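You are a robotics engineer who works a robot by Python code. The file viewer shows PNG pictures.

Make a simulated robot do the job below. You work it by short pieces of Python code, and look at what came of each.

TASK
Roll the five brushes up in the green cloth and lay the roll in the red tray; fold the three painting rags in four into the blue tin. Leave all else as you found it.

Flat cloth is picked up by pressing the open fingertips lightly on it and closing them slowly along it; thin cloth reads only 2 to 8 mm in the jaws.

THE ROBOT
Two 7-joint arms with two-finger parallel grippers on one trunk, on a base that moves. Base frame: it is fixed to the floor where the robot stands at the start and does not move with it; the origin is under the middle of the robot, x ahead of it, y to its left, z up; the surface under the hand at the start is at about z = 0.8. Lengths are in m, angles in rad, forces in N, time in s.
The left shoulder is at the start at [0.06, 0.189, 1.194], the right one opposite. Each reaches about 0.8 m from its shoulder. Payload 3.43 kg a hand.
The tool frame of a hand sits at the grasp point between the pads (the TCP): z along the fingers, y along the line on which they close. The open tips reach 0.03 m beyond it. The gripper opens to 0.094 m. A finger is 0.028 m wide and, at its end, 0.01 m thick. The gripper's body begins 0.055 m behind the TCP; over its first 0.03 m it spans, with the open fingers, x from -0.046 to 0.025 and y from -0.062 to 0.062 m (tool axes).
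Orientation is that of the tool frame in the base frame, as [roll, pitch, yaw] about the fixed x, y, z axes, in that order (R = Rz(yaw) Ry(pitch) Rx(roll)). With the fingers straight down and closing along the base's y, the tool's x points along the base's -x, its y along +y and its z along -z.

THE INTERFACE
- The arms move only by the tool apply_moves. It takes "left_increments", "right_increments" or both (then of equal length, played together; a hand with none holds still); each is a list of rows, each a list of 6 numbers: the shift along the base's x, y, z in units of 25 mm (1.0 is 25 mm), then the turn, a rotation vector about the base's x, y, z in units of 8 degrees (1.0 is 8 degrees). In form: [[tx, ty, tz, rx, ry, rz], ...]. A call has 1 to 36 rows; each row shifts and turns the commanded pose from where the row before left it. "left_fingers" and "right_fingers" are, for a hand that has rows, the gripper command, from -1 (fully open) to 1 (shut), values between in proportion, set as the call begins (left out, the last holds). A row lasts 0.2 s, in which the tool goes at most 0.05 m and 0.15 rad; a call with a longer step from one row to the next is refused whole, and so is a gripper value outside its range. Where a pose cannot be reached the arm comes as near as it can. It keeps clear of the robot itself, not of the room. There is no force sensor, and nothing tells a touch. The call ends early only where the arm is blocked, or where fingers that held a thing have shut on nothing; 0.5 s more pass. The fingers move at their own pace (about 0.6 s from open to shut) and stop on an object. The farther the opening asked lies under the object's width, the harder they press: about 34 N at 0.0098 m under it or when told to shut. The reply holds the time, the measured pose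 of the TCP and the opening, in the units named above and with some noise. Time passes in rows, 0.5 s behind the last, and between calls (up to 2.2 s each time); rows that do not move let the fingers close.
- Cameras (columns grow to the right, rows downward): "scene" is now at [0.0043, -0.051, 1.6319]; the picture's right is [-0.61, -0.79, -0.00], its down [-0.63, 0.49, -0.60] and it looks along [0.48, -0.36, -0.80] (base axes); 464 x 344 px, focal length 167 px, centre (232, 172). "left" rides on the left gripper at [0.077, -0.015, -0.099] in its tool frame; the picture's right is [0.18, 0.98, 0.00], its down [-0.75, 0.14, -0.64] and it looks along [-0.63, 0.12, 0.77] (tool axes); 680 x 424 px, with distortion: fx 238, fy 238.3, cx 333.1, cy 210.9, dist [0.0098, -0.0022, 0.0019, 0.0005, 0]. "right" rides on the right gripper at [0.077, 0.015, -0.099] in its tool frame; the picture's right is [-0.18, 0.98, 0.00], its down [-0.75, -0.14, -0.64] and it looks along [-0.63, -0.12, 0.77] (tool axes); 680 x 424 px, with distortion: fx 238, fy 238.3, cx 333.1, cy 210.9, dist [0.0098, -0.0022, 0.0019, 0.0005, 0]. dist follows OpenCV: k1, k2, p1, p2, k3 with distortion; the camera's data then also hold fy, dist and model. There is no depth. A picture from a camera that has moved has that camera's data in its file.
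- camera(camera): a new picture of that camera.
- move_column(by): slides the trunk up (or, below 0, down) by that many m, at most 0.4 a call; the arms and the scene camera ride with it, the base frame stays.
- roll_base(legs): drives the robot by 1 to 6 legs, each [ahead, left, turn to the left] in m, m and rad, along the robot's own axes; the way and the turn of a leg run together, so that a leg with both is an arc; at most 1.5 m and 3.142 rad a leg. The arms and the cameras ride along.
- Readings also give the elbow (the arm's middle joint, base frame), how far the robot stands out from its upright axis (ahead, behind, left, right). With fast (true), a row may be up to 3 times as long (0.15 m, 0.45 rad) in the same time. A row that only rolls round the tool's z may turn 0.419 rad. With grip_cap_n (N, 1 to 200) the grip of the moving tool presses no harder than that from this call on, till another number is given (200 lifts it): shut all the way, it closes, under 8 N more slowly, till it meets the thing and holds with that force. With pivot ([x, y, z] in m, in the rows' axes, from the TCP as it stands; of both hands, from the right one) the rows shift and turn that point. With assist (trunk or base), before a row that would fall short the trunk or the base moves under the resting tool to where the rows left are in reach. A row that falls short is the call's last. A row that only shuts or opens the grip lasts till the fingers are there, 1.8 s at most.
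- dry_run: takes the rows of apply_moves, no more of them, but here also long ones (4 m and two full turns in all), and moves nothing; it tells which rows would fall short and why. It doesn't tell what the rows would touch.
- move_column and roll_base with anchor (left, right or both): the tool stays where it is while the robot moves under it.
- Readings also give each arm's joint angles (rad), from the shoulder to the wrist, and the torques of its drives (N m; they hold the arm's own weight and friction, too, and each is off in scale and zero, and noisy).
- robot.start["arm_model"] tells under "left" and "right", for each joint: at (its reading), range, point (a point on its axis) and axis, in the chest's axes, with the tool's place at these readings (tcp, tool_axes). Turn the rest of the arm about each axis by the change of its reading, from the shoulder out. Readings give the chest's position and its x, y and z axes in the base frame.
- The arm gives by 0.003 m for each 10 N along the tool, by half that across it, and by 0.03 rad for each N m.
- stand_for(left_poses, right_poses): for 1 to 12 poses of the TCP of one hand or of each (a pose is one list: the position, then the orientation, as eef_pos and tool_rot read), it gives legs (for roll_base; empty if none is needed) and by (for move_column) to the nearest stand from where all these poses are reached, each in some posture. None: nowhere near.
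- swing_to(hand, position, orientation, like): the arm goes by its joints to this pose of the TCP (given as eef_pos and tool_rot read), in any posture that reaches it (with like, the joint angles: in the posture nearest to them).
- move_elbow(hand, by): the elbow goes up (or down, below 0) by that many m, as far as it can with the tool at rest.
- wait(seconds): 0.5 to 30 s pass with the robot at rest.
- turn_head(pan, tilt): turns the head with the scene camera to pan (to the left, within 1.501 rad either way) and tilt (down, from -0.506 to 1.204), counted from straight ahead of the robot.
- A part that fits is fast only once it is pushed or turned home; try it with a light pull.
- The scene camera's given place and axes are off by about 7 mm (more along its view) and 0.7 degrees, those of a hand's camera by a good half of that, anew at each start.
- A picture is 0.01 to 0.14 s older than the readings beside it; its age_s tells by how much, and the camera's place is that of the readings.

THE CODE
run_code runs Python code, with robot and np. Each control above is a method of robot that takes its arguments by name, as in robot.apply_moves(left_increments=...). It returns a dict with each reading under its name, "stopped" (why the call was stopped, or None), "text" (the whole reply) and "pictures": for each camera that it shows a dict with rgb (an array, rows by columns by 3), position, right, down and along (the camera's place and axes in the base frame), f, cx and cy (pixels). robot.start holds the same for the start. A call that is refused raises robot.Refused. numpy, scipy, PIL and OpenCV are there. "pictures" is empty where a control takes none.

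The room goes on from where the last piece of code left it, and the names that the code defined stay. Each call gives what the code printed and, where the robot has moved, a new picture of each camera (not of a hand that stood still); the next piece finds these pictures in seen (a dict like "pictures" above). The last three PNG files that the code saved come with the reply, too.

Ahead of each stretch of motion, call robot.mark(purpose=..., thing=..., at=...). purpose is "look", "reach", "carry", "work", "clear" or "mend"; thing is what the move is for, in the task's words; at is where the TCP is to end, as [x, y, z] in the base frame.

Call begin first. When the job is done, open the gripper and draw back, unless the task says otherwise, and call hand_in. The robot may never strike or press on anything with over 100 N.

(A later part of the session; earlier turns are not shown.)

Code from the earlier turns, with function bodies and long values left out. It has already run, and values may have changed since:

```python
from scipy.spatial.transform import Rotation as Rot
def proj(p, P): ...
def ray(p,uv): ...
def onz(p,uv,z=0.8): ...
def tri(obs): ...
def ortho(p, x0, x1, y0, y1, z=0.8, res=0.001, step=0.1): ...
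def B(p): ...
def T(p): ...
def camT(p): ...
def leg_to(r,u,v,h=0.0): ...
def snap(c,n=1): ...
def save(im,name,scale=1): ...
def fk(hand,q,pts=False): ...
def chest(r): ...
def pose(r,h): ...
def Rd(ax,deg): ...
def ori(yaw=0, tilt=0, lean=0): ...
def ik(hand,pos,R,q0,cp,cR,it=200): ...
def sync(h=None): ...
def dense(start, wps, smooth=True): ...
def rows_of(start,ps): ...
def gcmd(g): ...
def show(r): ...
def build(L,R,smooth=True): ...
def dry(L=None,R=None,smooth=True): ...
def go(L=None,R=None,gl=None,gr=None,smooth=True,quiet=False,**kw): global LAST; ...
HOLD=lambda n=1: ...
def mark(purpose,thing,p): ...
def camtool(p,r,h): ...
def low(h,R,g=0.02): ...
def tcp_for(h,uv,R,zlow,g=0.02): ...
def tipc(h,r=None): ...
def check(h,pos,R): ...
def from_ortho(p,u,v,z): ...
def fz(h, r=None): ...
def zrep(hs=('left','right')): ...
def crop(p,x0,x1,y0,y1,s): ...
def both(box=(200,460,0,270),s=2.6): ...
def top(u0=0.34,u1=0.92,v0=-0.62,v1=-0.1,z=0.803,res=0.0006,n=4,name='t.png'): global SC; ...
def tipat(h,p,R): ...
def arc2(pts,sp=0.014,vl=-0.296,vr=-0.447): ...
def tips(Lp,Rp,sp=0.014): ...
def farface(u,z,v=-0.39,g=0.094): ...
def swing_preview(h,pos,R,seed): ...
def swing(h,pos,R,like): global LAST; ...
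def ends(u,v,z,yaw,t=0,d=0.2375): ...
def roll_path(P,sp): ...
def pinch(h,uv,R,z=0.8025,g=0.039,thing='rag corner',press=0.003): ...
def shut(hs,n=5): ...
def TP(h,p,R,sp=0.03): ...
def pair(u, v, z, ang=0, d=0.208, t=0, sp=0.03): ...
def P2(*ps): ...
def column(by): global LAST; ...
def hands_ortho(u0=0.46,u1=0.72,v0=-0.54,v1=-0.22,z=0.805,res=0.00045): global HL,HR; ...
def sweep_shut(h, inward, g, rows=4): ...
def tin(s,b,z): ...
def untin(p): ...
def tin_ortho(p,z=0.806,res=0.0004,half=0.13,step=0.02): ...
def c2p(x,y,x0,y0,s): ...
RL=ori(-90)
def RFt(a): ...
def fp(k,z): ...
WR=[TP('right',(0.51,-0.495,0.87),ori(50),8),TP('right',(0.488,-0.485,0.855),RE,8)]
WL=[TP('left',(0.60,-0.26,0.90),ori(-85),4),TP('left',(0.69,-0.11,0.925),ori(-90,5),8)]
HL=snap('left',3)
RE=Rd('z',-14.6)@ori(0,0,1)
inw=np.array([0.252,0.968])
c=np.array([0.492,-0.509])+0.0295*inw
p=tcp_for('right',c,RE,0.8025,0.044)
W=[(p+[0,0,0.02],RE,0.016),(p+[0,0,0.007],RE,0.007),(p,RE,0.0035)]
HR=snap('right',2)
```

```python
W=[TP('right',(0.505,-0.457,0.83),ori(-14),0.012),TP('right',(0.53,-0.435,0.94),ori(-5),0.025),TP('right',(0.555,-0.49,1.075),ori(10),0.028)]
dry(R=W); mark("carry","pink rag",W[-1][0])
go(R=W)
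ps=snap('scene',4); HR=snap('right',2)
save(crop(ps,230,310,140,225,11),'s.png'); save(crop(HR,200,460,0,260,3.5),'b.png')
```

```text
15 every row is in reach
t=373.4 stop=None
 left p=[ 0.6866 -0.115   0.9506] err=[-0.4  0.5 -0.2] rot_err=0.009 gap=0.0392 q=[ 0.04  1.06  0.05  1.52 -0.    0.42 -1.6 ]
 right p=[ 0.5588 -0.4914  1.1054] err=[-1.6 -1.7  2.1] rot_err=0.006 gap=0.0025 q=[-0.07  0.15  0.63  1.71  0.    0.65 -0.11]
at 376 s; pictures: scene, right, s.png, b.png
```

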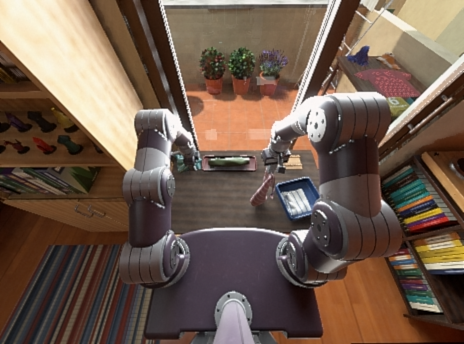

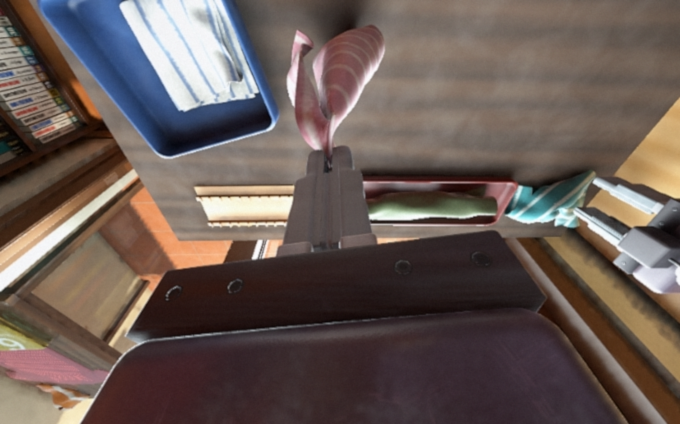

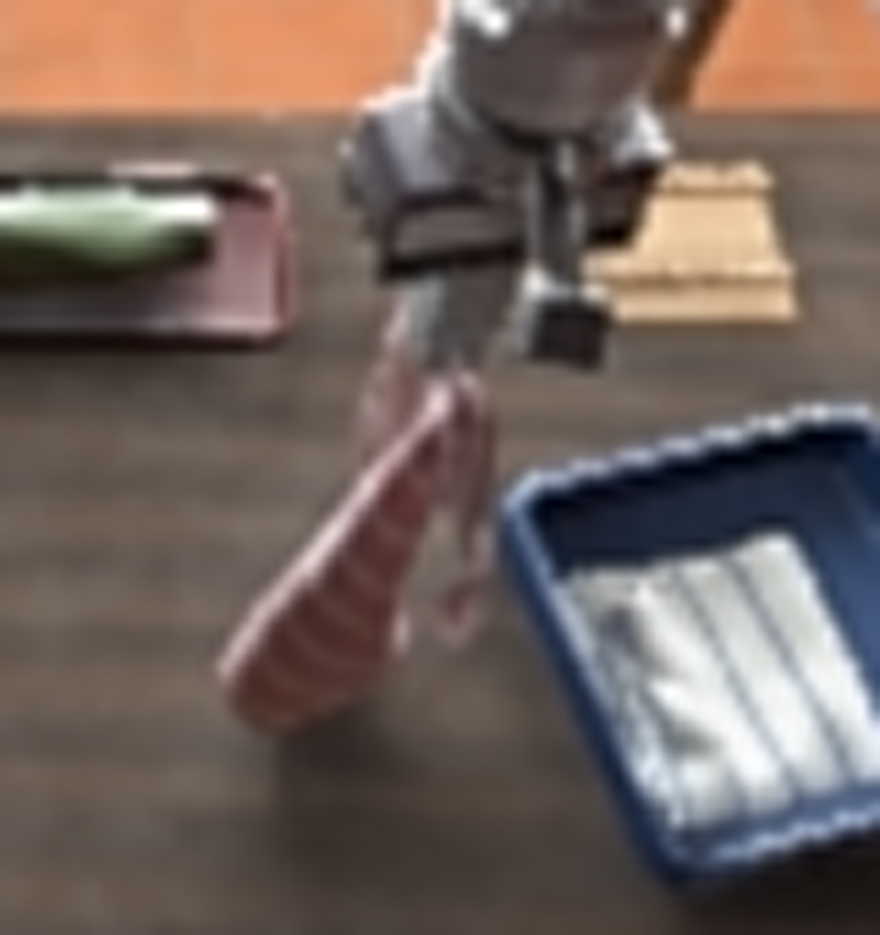

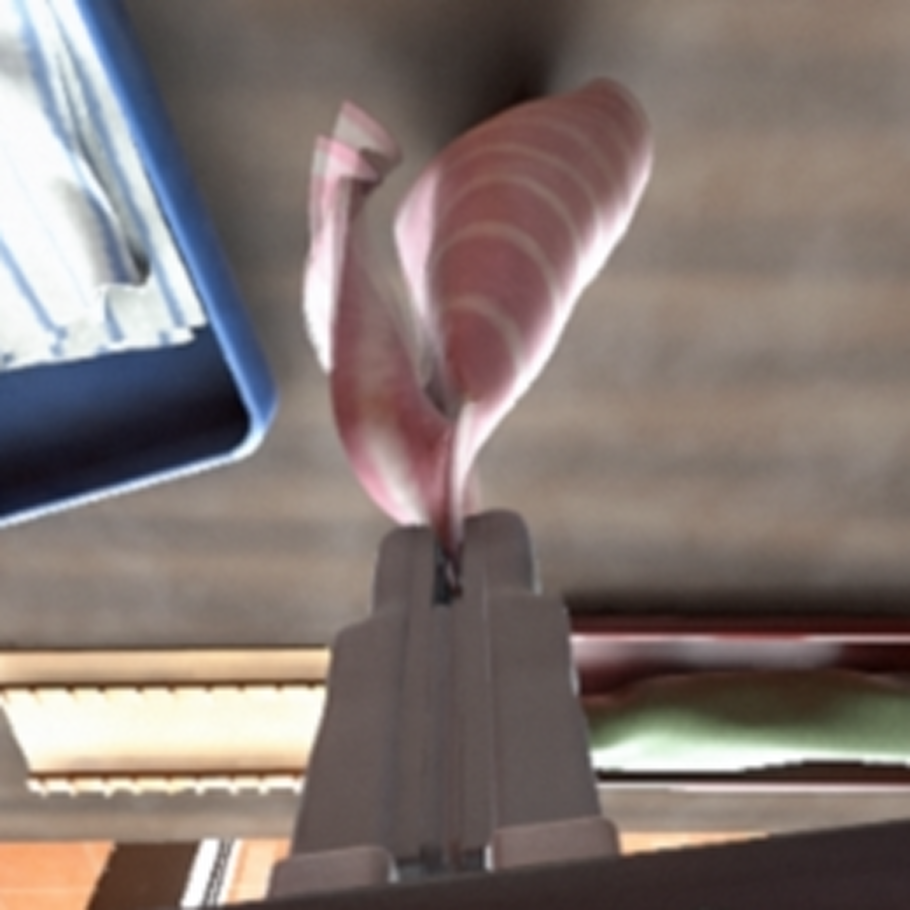

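```python
W=[TP('right',(0.545,-0.43,1.02),ori(10),0.02),TP('right',(0.54,-0.33,0.915),ori(10),0.024),TP('right',(0.54,-0.255,0.845),ori(10),0.022),TP('right',(0.54,-0.215,0.825),ori(10),0.016)]
dry(R=W); mark("mend","pink rag: lay it out again",W[-1][0])
go(R=W)
top(0.36,0.74,-0.60,-0.14,res=0.0005)
HR=snap('right',3); save(HR['rgb'],'b.png',1.8); save(ortho(HR,0.42,0.68,-0.56,-0.16,z=0.806,res=0.0004,step=0.02),'c.png')
```

```text
21 every row is in reach
t=381.9 stop=None
 left p=[ 0.6865 -0.1142  0.9508] err=[-0.5  1.3 -0. ] rot_err=0.009 gap=0.0392 q=[ 0.04  1.06  0.05  1.52 -0.    0.42 -1.6 ]
 right p=[ 0.5425 -0.2151  0.8545] err=[-2.8 -0.5  1.2] rot_err=0.003 gap=0.0025 q=[-0.73  1.07  0.59  1.02  0.    0.46  0.56]
at 382 s; pictures: scene, right, t.png, b.png, c.png
```

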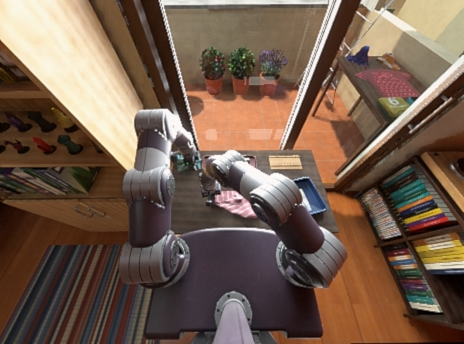

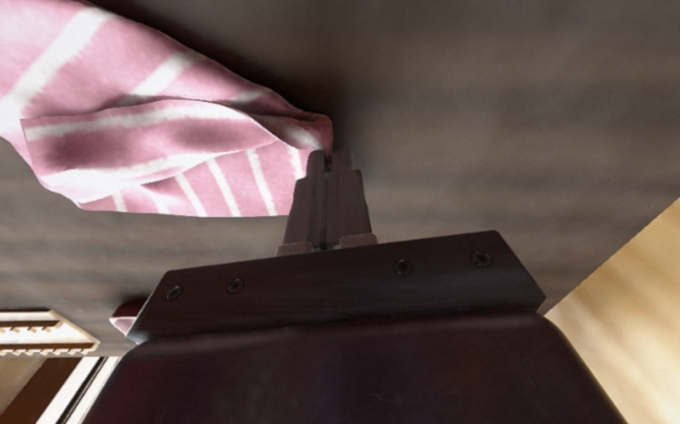

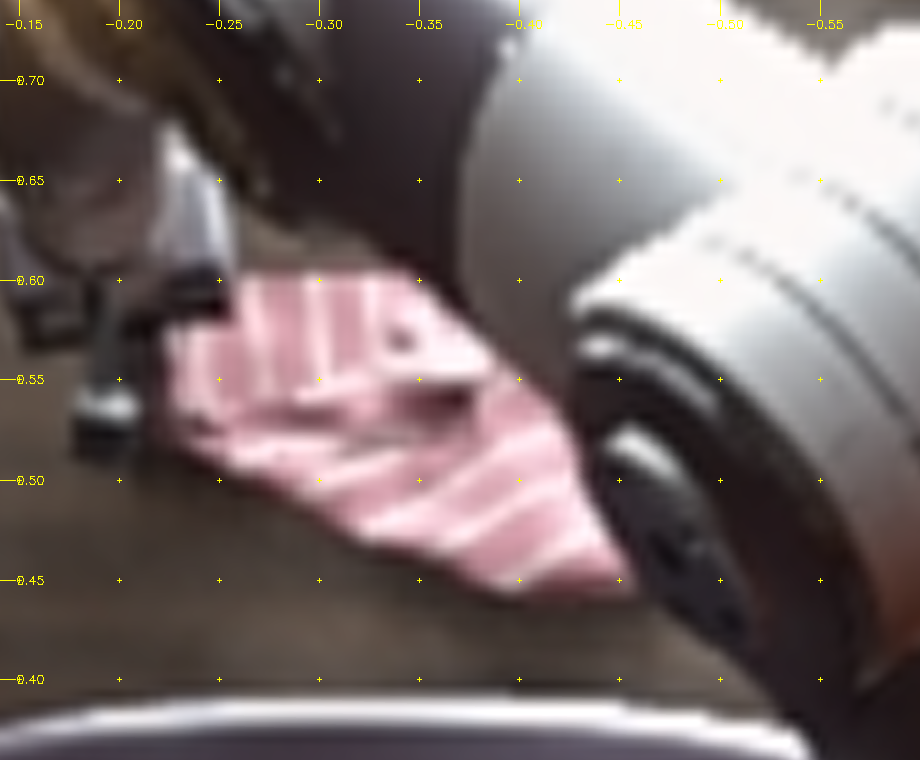

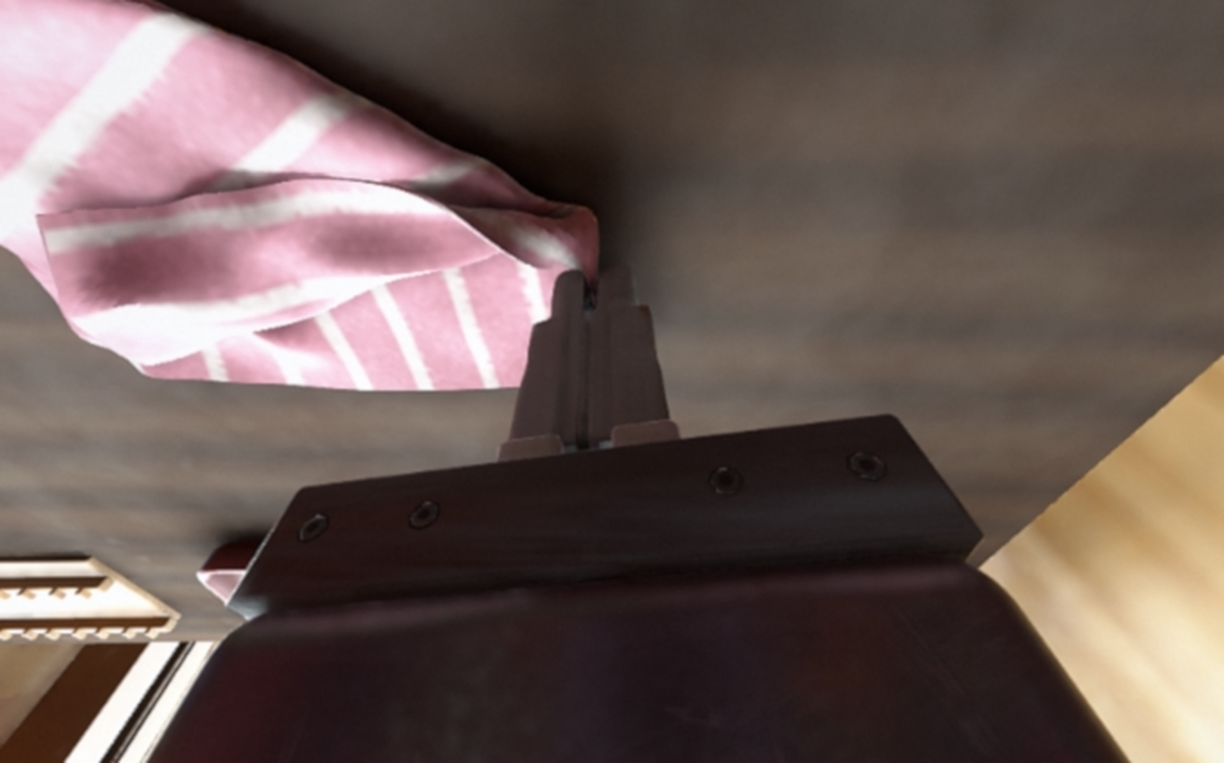

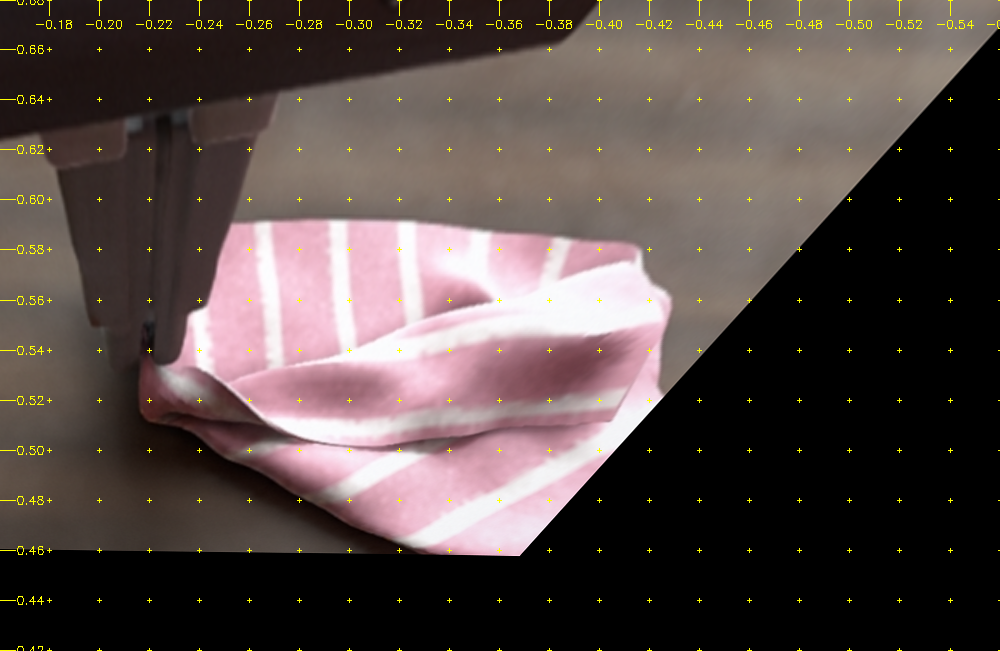

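```python
mark("clear","pink rag",tipat('right',(0.54,-0.42,0.90),ori(60)))
go(R=[TP('right',(0.54,-0.205,0.815),ori(10),2)],quiet=True)
W=[TP('right',(0.54,-0.205,0.818),ori(10),2),TP('right',(0.54,-0.215,0.86),ori(15),2),TP('right',(0.54,-0.33,0.905),ori(45),4),TP('right',(0.54,-0.44,0.905),ori(80),4)]
go(R=W,gr=0.036)
top(0.36,0.70,-0.56,-0.14,res=0.00045)
HR=snap('right',3); save(crop(HR,150,520,0,260,3),'b.png'); save(ortho(HR,0.40,0.66,-0.54,-0.16,z=0.806,res=0.0004,step=0.02),'c.png')
```

```text
Traceback (most recent call last):
  File "code133", line 4, in <module>
    go(R=W,gr=0.036)
    ~~^^^^^^^^^^^^^^
  File "code9", line 74, in go
    res=robot.apply_moves(**a,**kw); LAST=res
Refused: row 10 steps farther than a row can; nothing moved
at 383 s; pictures: scene, right
```

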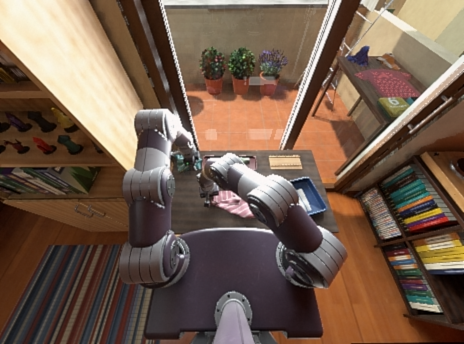

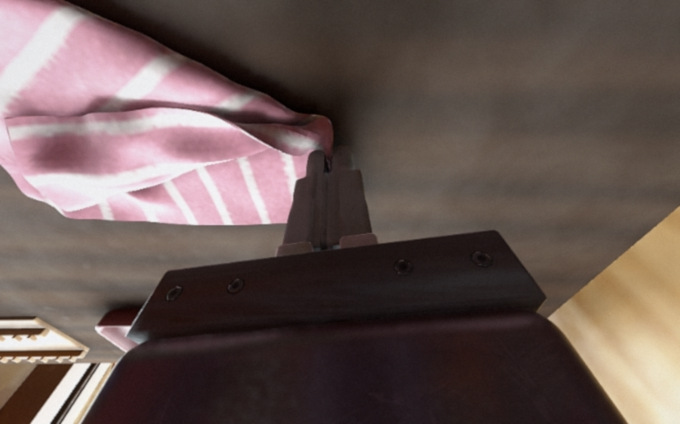

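```python
W=[TP('right',(0.54,-0.205,0.818),ori(10),2),TP('right',(0.54,-0.215,0.86),ori(15),2),TP('right',(0.54,-0.33,0.905),ori(42),4),TP('right',(0.54,-0.44,0.905),ori(75),5)]
go(R=W,gr=0.036)
top(0.36,0.70,-0.56,-0.14,res=0.00045)
HR=snap('right',3); save(crop(HR,150,520,0,260,3),'b.png'); save(ortho(HR,0.40,0.66,-0.54,-0.16,z=0.806,res=0.0004,step=0.02),'c.png')
```

```text
t=386.1 stop=None
 left p=[ 0.6864 -0.1148  0.951 ] err=[-0.6  0.7  0.2] rot_err=0.009 gap=0.0392 q=[ 0.04  1.06  0.05  1.52 -0.    0.42 -1.6 ]
 right p=[ 0.5393 -0.436   0.9348] err=[-2.6 -1.   1.5] rot_err=0.005 gap=0.0356 q=[-0.23  0.53  0.83  1.56  0.01  0.22 -1.09]
at 386 s; pictures: scene, right, t.png, b.png, c.png
```

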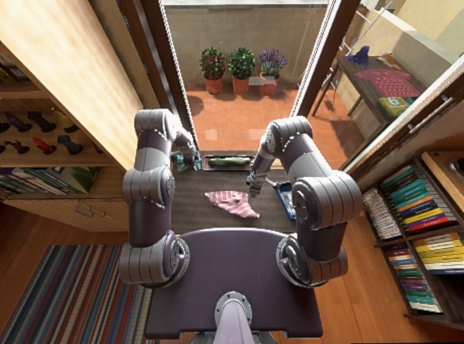

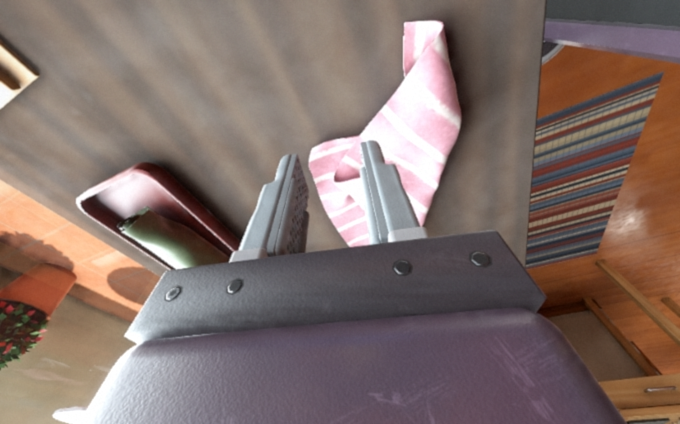

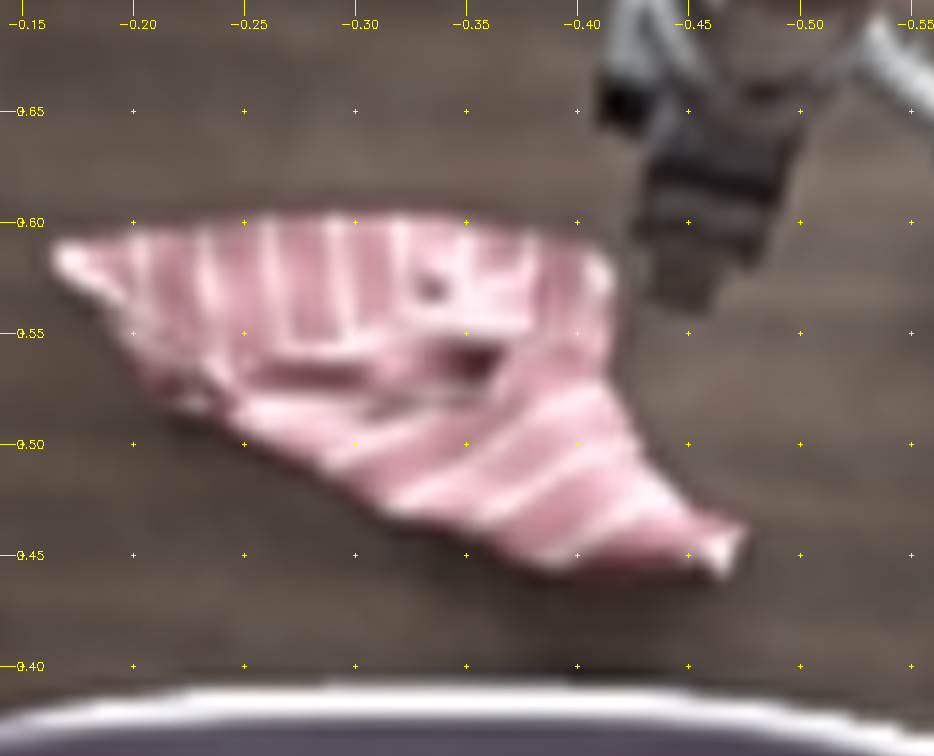

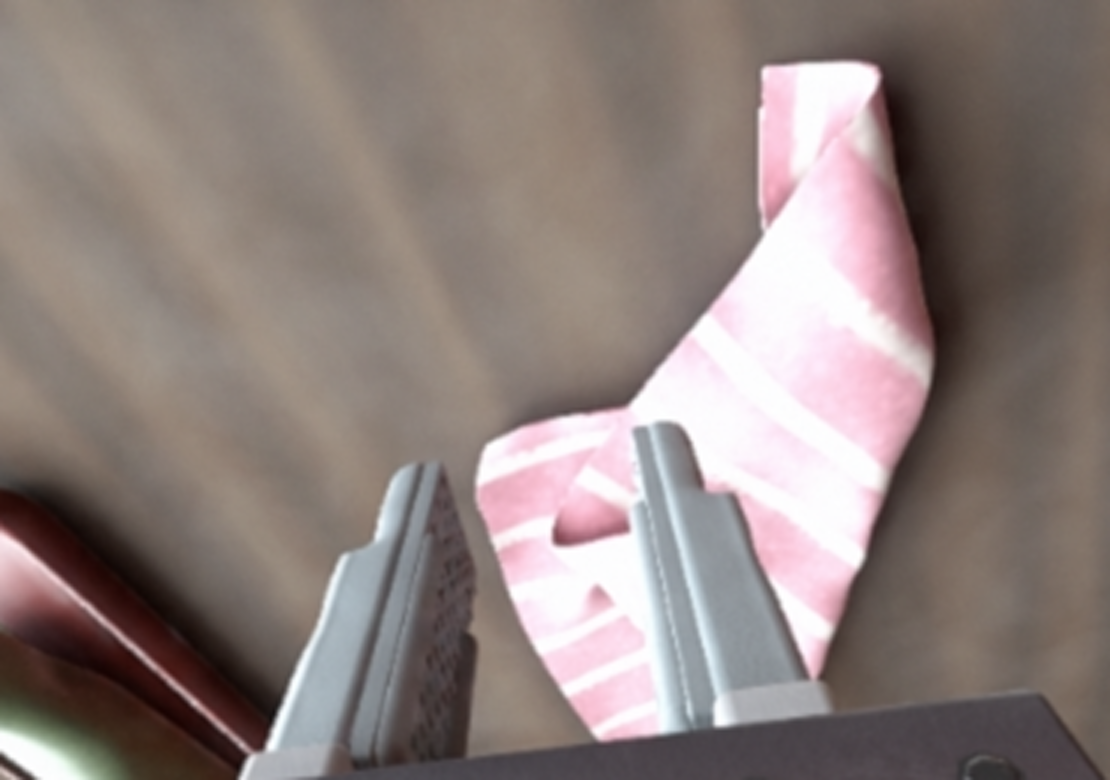

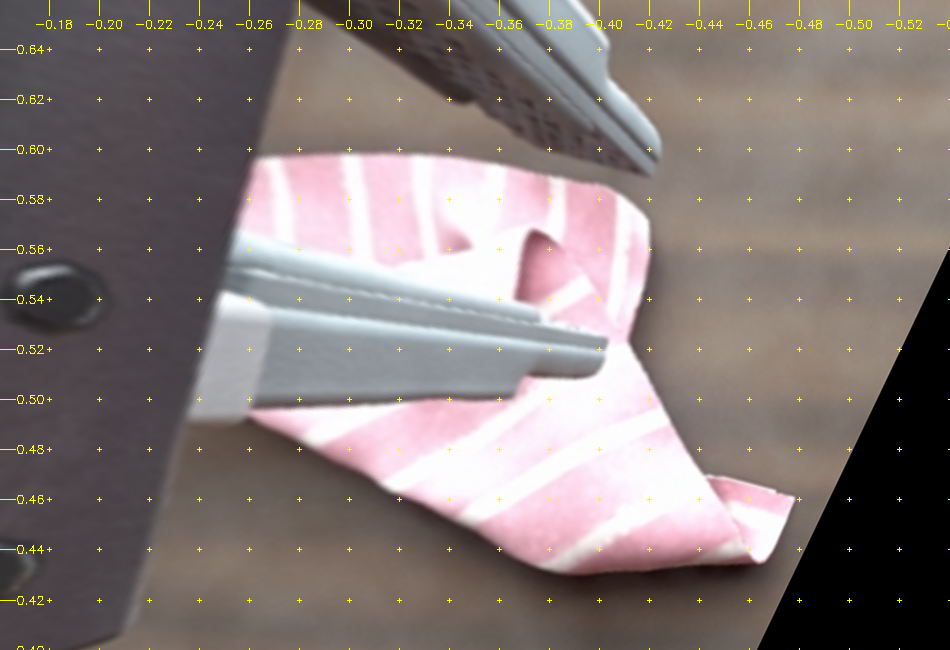

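```python
WL=[TP('left',(0.62,-0.15,0.89),ori(-90,2),4),TP('left',(0.565,-0.195,0.85),RL,4)]
WR=[TP('right',(0.56,-0.415,0.875),ori(95),4),TP('right',(0.565,-0.395,0.85),ori(112),4)]
dry(L=WL,R=WR); mark("reach","pink rag corners",WR[-1][0])
PR0=HR
go(L=WL,R=WR,gl=0.036,gr=0.03)
HL=snap('left',4); HR=snap('right',4)
save(np.hstack([crop(HL,230,430,30,230,3.5),crop(HR,230,430,30,230,3.5)]),'b.png')
save(np.hstack([ortho(HL,0.49,0.63,-0.27,-0.13,z=0.805,res=0.0002,step=0.02),ortho(HR,0.49,0.63,-0.46,-0.32,z=0.805,res=0.0002,step=0.02)]),'c.png')
```

```text
9 every row is in reach
t=388.4 stop=None
 left p=[ 0.5638 -0.1996  0.8762] err=[-0.5  0.9  0.2] rot_err=0.005 gap=0.0364 q=[-0.18  1.05  0.24  1.76  0.    0.09 -1.39]
 right p=[ 0.5612 -0.3914  0.8802] err=[-2.4 -1.5  1.9] rot_err=0.005 gap=0.0295 q=[-0.34  0.78  0.77  1.33 -0.01  0.25 -1.61]
at 388 s; pictures: scene, right, left, b.png, c.png
```

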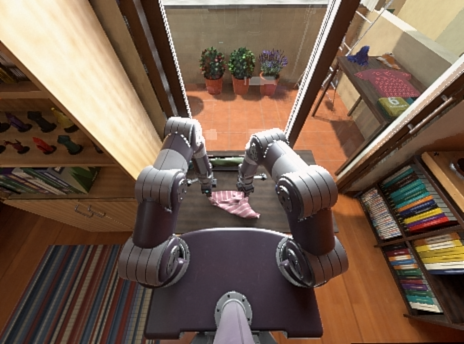

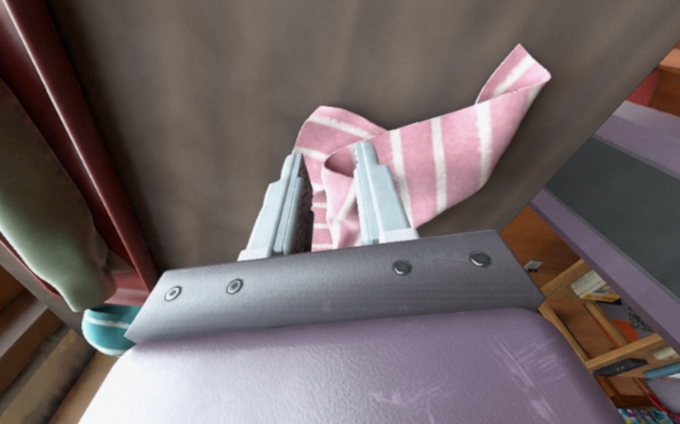

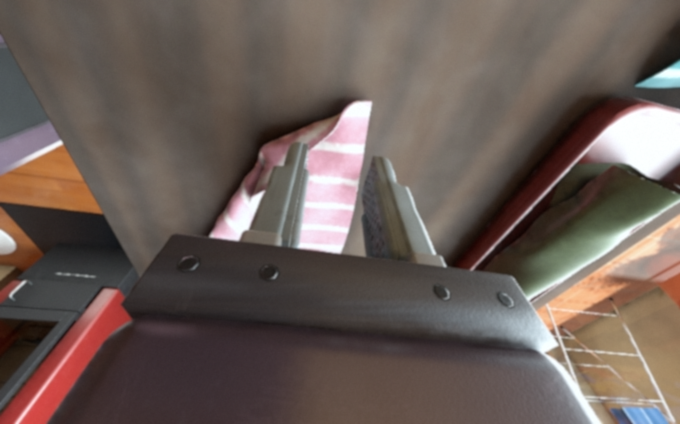

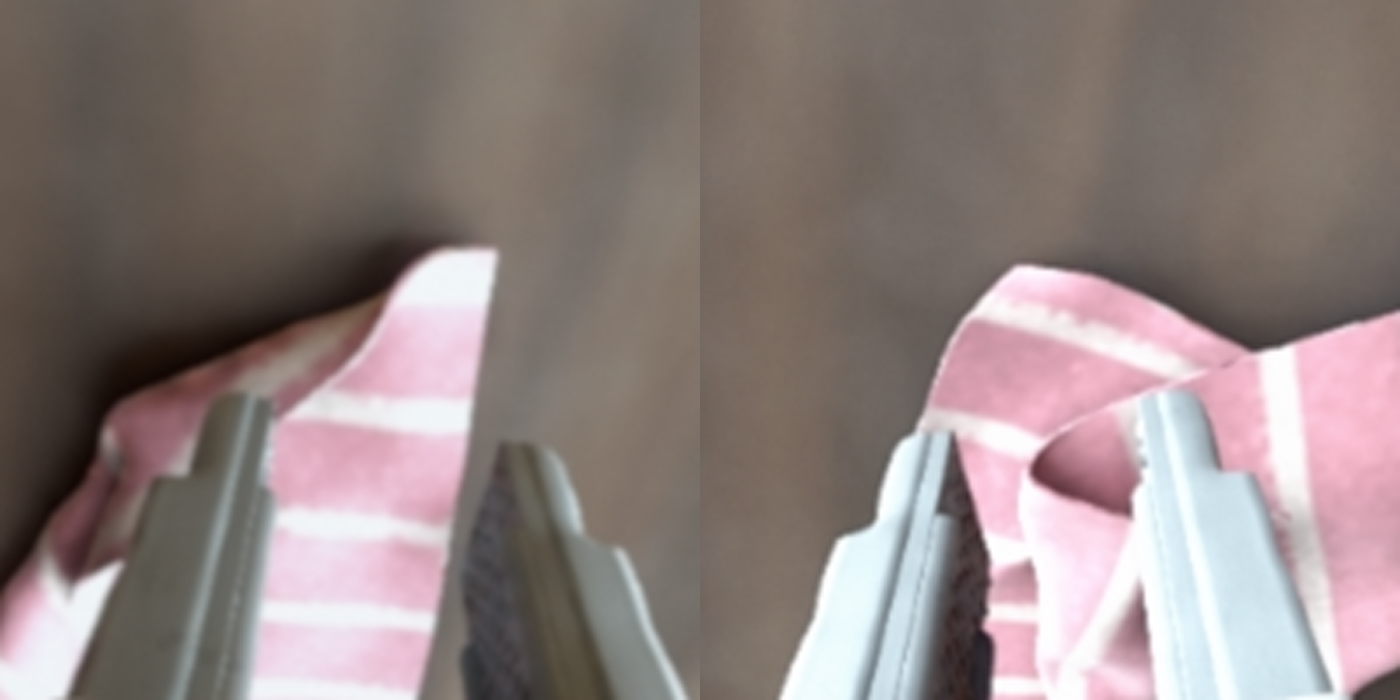

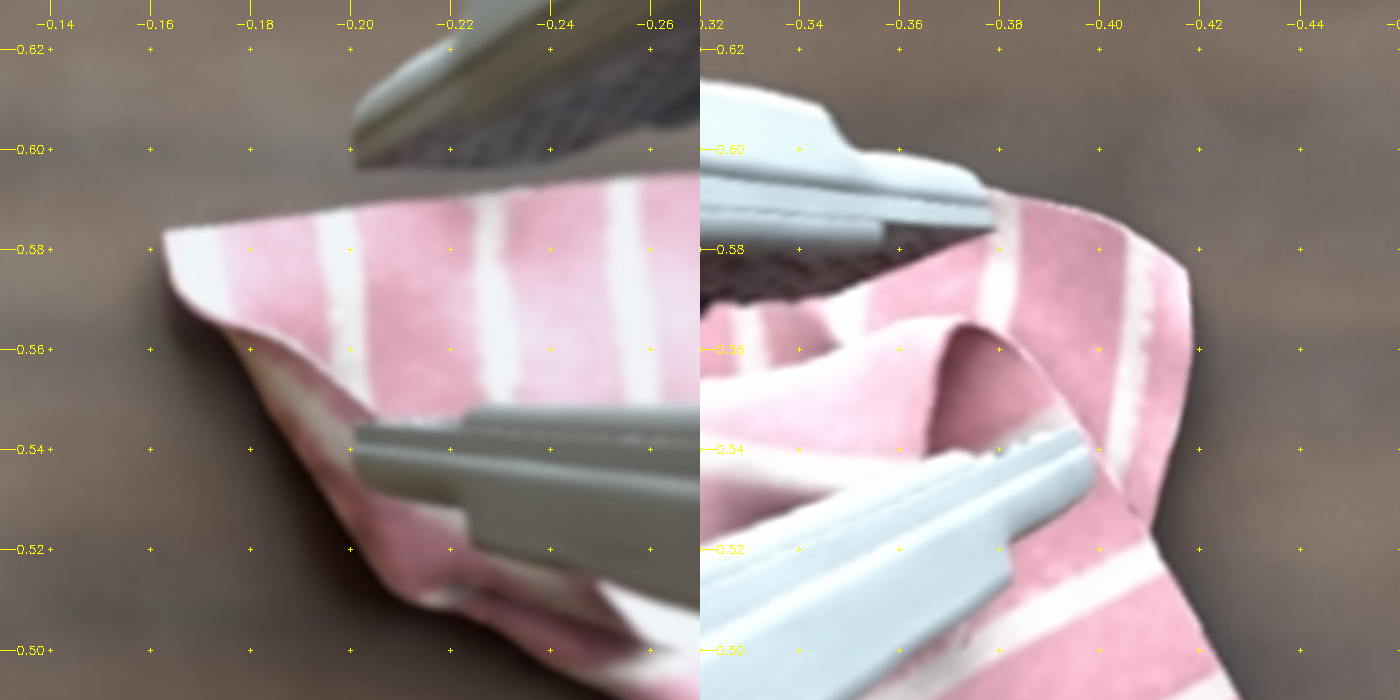

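```python
for n,a,b in (('A',(485,447),(317,266)),('s9',(477,482),(273,310)),('s8',(492,545),(229,412)),('loop',(553,530),(328,470))):
    X,e=tri([(PR0,c2p(*a,150,0,3)),(HR,c2p(*b,230,30,3.5))]); print(n,np.round(X,4),e)
print(HL['position'],HR['position'])
for h,p_,R_ in (('left',(0.572,-0.178,0.805),ori(5)),('right',(0.577,-0.41,0.805),ori(-12)),('left',(0.69,-0.28,1.04),ori(0)),('right',(0.69,-0.50,1.04),ori(0)),('left',(0.42,-0.28,0.85),ori(0)),('right',(0.42,-0.50,0.85),ori(0))):
    print(h,check(h,tipat(h,p_,R_),R_))
```

```text
A [ 0.5757 -0.4145  0.7959] [array([0., 0.]), array([-0. , -0.1])]
s9 [ 0.5834 -0.4055  0.8008] [array([0.1, 0.1]), array([-0. , -0.3])]
s8 [ 0.5898 -0.3824  0.8054] [array([-0.1, -0.2]), array([0. , 0.4])]
loop [ 0.5659 -0.3761  0.8065] [array([0.9, 1.9]), array([ 0.3, -2.9])]
[ 0.54940174 -0.12233879  0.9751    ] [ 0.57693253 -0.46819568  0.9798    ]
left (array([-0.12,  1.29,  0.06,  1.71, -0.02,  0.08,  0.22]), np.float64(0.0001))
right (array([-0.26,  0.99,  0.71,  1.19,  0.01,  0.25,  0.46]), np.float64(0.0002))
left (array([-0.29,  0.99, -0.09,  1.37, -0.  ,  0.87,  0.3 ]), np.float64(0.0))
right (array([-0.02,  0.68,  0.43,  1.16,  0.  ,  0.87,  0.02]), np.float64(0.0001))
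left (array([-0.59,  0.56,  1.05,  1.59,  0.07, -0.05,  0.53]), np.float64(0.0003))
right (array([-0.05,  0.2 ,  1.55,  1.39,  0.3 ,  0.  , -0.24]), np.float64(0.0001))
at 388 s; pictures: none, as the robot has not moved
```

```python
RZ=ori(7); RS=Rd('z',-10)@ori(90)
# lean the right hand a little so that its outer (far) tip is lower
RS=Rot.from_rotvec(0.015*np.array([0.17,0.985,0])).as_matrix()@RS
cL=np.array([0.5745,-0.1805]); cR=np.array([0.562,-0.4015])
pL=tcp_for('left',cL,RZ,0.801,0.029); pR=tcp_for('right',cR,RS,0.8022,0.03)
WL=[(pL+[0,0,0.035],RZ,13),(pL+[0,0,0.012],RZ,2),(pL+[0,0,0.004],RZ,1),(pL,RZ,2)]
WR=[(pR+[0,0,0.035],RS,13),(pR+[0,0,0.012],RS,2),(pR+[0,0,0.004],RS,1),(pR,RS,2)]
dry(L=WL,R=WR); mark("reach","pink rag corners",pR)
go(L=WL,R=WR,gl=0.029,gr=0.03); zrep(); print(tipc('left'),tipc('right'))
HL=snap('left',2); HR=snap('right',2)
save(np.hstack([crop(HL,230,430,50,250,3.5),crop(HR,230,430,50,250,3.5)]),'b.png')
```

```text
18 every row is in reach
t=392.2 stop=None
 left p=[ 0.5784 -0.1797  0.8305] err=[-1.7  0.9  3.5] rot_err=0.005 gap=0.0292 q=[-0.12  1.18  0.29  1.56 -0.03  0.1   0.28]
 right p=[ 0.5619 -0.3977  0.8338] err=[-2.  -1.2  3. ] rot_err=0.004 gap=0.0295 q=[-0.32  0.95  0.76  1.22  0.02  0.23 -1.1 ]
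left low cmd 0.8010 meas 0.8044 (array([-0.37, -0.23, -0.06]), array([-7.72, -3.97, -0.21]))
right low cmd 0.8023 meas 0.8053 (array([-0.37, -0.24, -0.09]), array([-10.62,  -5.99,  -1.47]))
[ 0.57287053 -0.17954023  0.80449173] [ 0.56010827 -0.40271846  0.80550886]
at 392 s; pictures: scene, right, left, b.png
```

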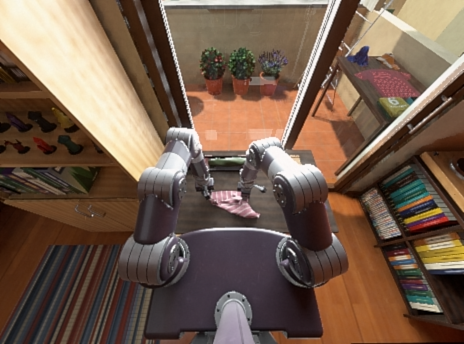

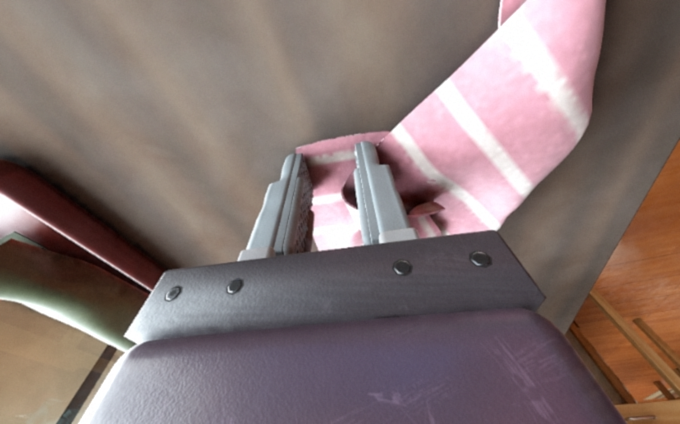

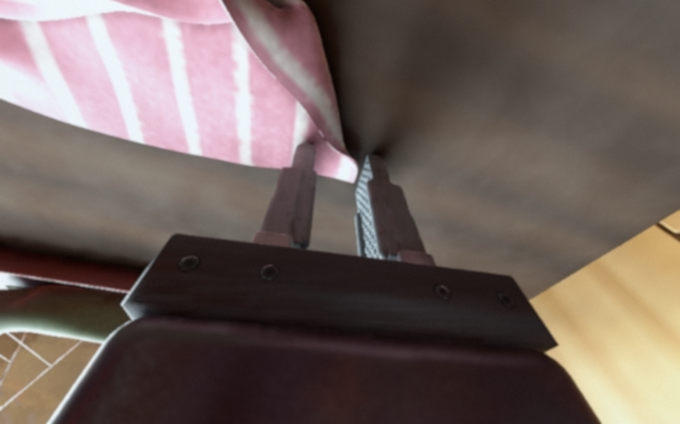

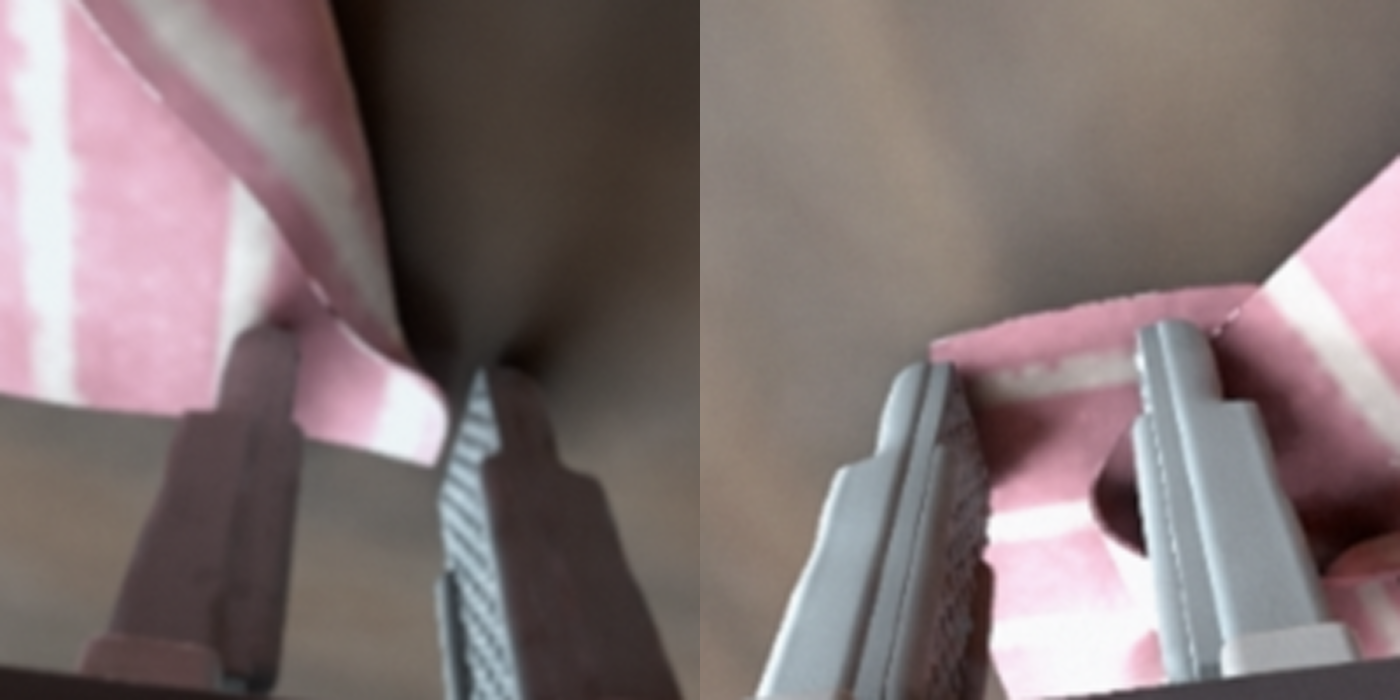

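```python
shut(['left','right'],5)
HL=snap('left',2); HR=snap('right',2)
save(np.hstack([crop(HL,230,430,50,250,3.5),crop(HR,230,430,50,250,3.5)]),'b.png')
```

```text
t=396.2 stop=None
 left p=[ 0.5793 -0.1799  0.8304] err=[-0.8  0.7  3.4] rot_err=0.010 gap=0.0022 q=[-0.11  1.19  0.27  1.57  0.02  0.11  0.22]
 right p=[ 0.5622 -0.3979  0.834 ] err=[-1.7 -1.4  3.2] rot_err=0.006 gap=0.0018 q=[-0.31  0.95  0.76  1.22  0.05  0.23 -1.14]
at 396 s; pictures: scene, right, left, b.png
```

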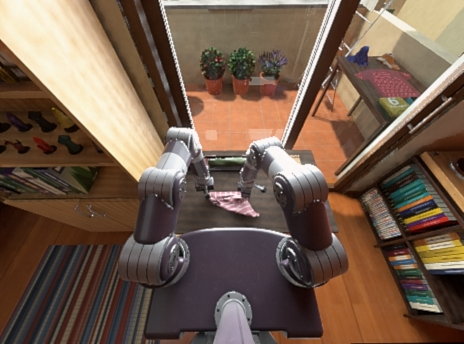

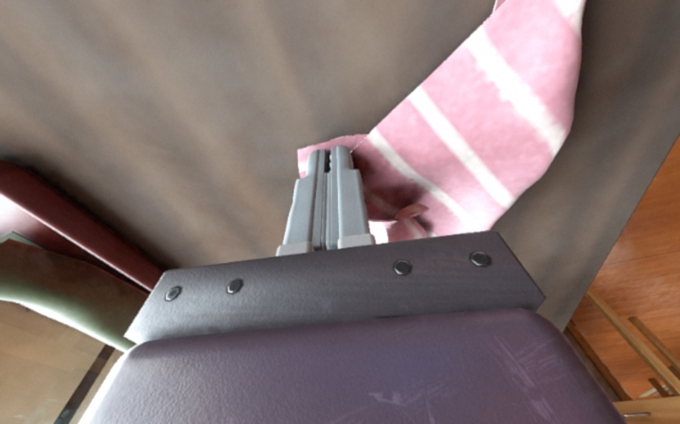

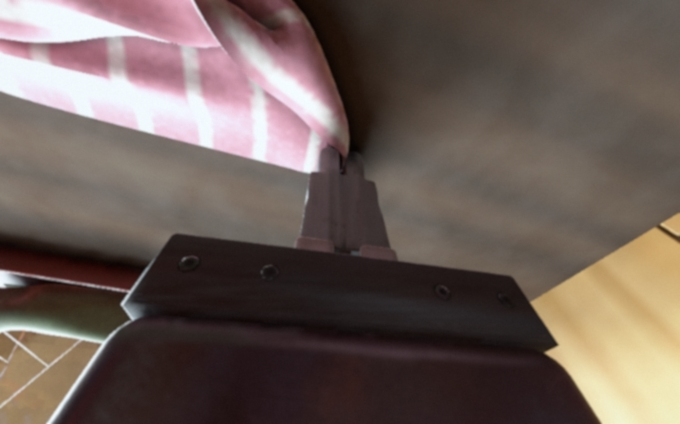

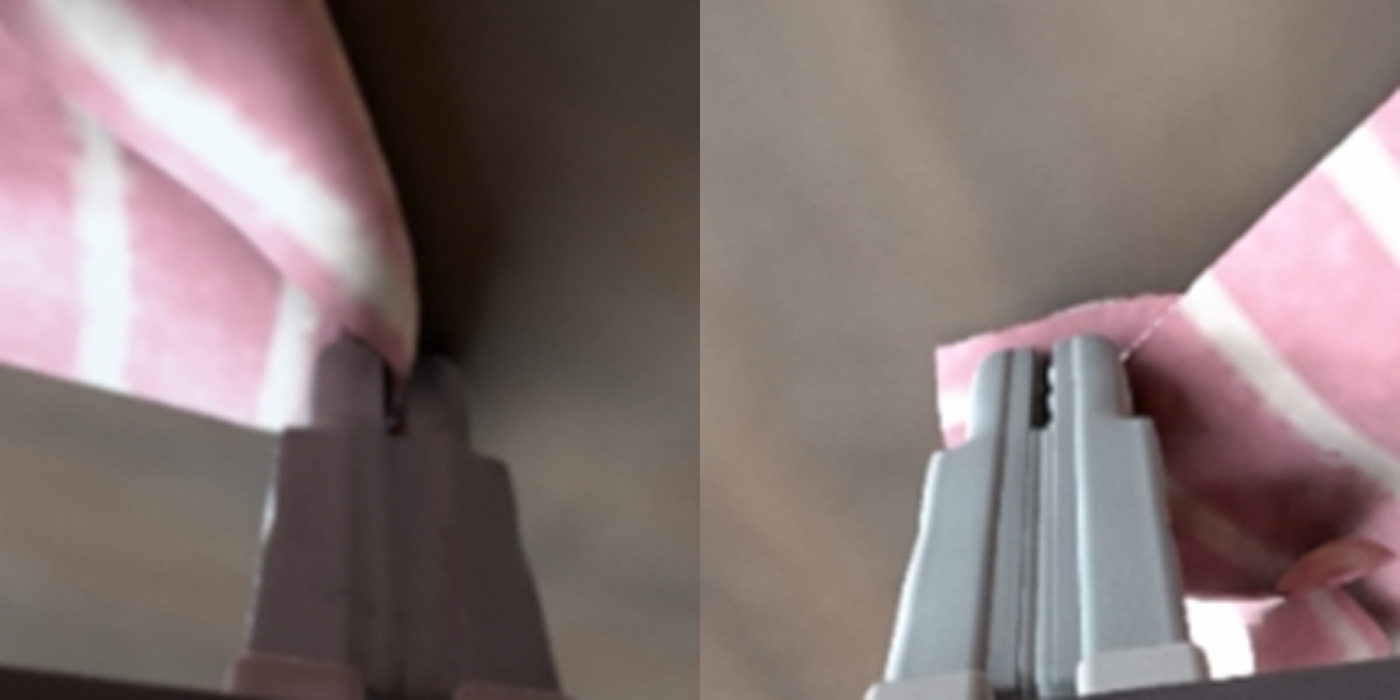

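```python
W=[TP('right',(0.556,-0.400,0.82),RS,2),TP('right',(0.515,-0.385,0.832),RS,3)]
mark("mend","pink rag: uncover the corner",W[-1][0]); go(R=W)
HR=snap('right',2); save(crop(HR,180,480,30,260,3.5),'b.png'); save(ortho(HR,0.47,0.63,-0.48,-0.32,z=0.805,res=0.00022,step=0.02),'c.png')
```

```text
t=398.2 stop=None
 left p=[ 0.5793 -0.1799  0.8304] err=[-0.8  0.7  3.4] rot_err=0.010 gap=0.0022 q=[-0.11  1.19  0.27  1.57  0.02  0.11  0.22]
 right p=[ 0.5151 -0.3811  0.8614] err=[-1.9 -1.2  1.1] rot_err=0.006 gap=0.0018 q=[-0.4   0.77  0.85  1.4   0.08  0.14 -1.08]
at 398 s; pictures: scene, right, b.png, c.png
```

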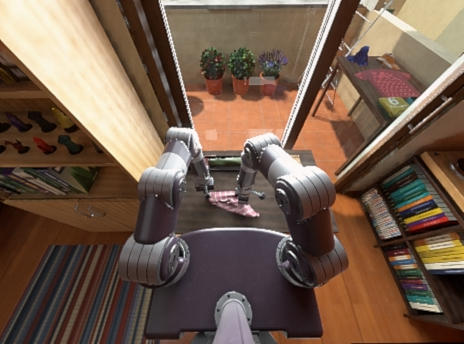

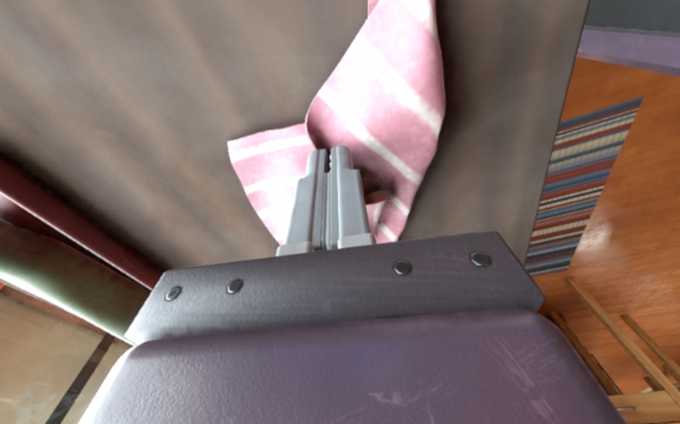

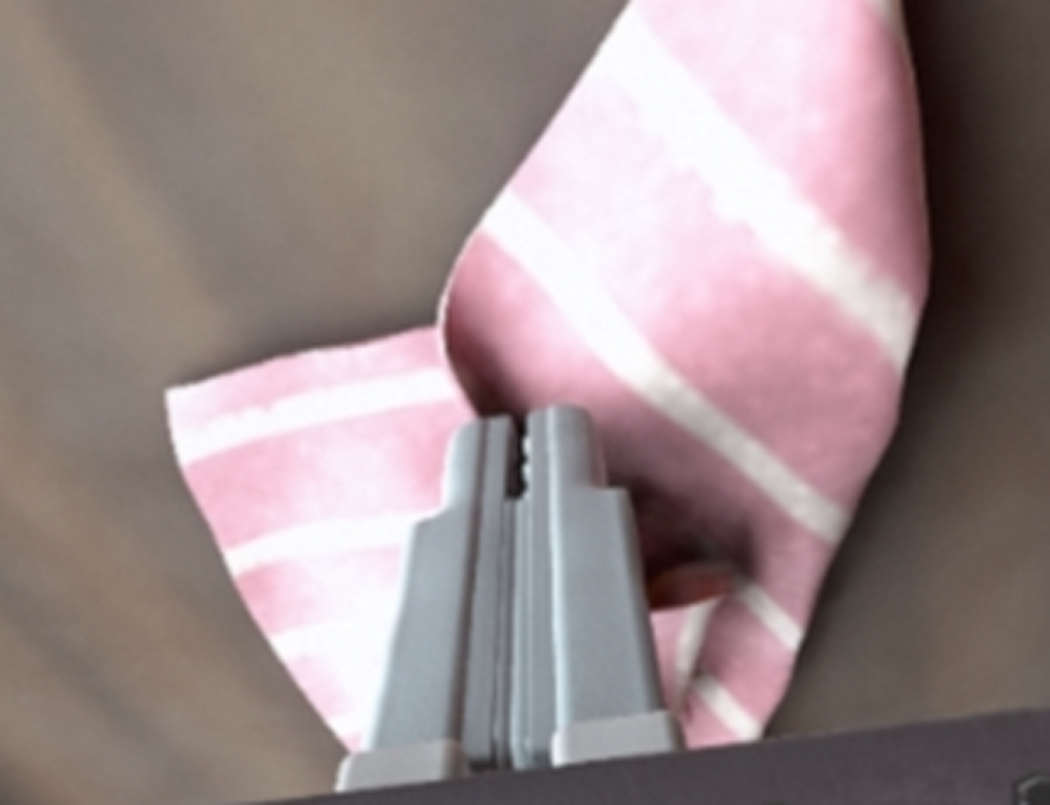

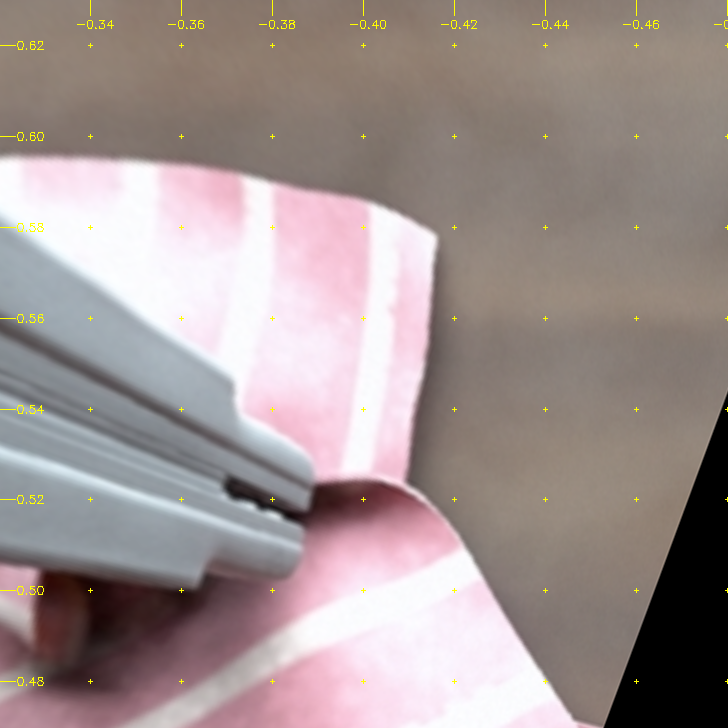

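```python
go(R=[TP('right',(0.49,-0.382,0.822),RS,2)],quiet=True)
RS=ori(83); cR=np.array([0.5605,-0.396]); pR=tcp_for('right',cR,RS,0.802,0.036)
W=[TP('right',(0.49,-0.382,0.825),RS,1),TP('right',(0.495,-0.384,0.85),RS,2),(pR+[-0.01,0,0.042],RS,3),(pR+[0,0,0.014],RS,2),(pR+[0,0,0.004],RS,1),(pR,RS,2)]
mark("reach","pink rag corner",pR); go(R=W,gr=0.036); zrep(['right']); print(tipc('right'))
HR=snap('right',2); save(crop(HR,220,460,50,250,4),'b.png')
```

```text
t=401.4 stop=None
 left p=[ 0.5792 -0.1799  0.8304] err=[-0.8  0.6  3.4] rot_err=0.010 gap=0.0022 q=[-0.11  1.19  0.27  1.57  0.02  0.11  0.22]
 right p=[ 0.5607 -0.3916  0.8336] err=[-1.  -0.8  3.3] rot_err=0.002 gap=0.0356 q=[-0.34  0.96  0.73  1.25 -0.    0.21 -1.12]
right low cmd 0.8020 meas 0.8053 (array([-0.37, -0.24, -0.09]), array([-10.63,  -5.79,  -1.84]))
[ 0.55950728 -0.39681822  0.80529965]
at 402 s; pictures: scene, right, b.png
```

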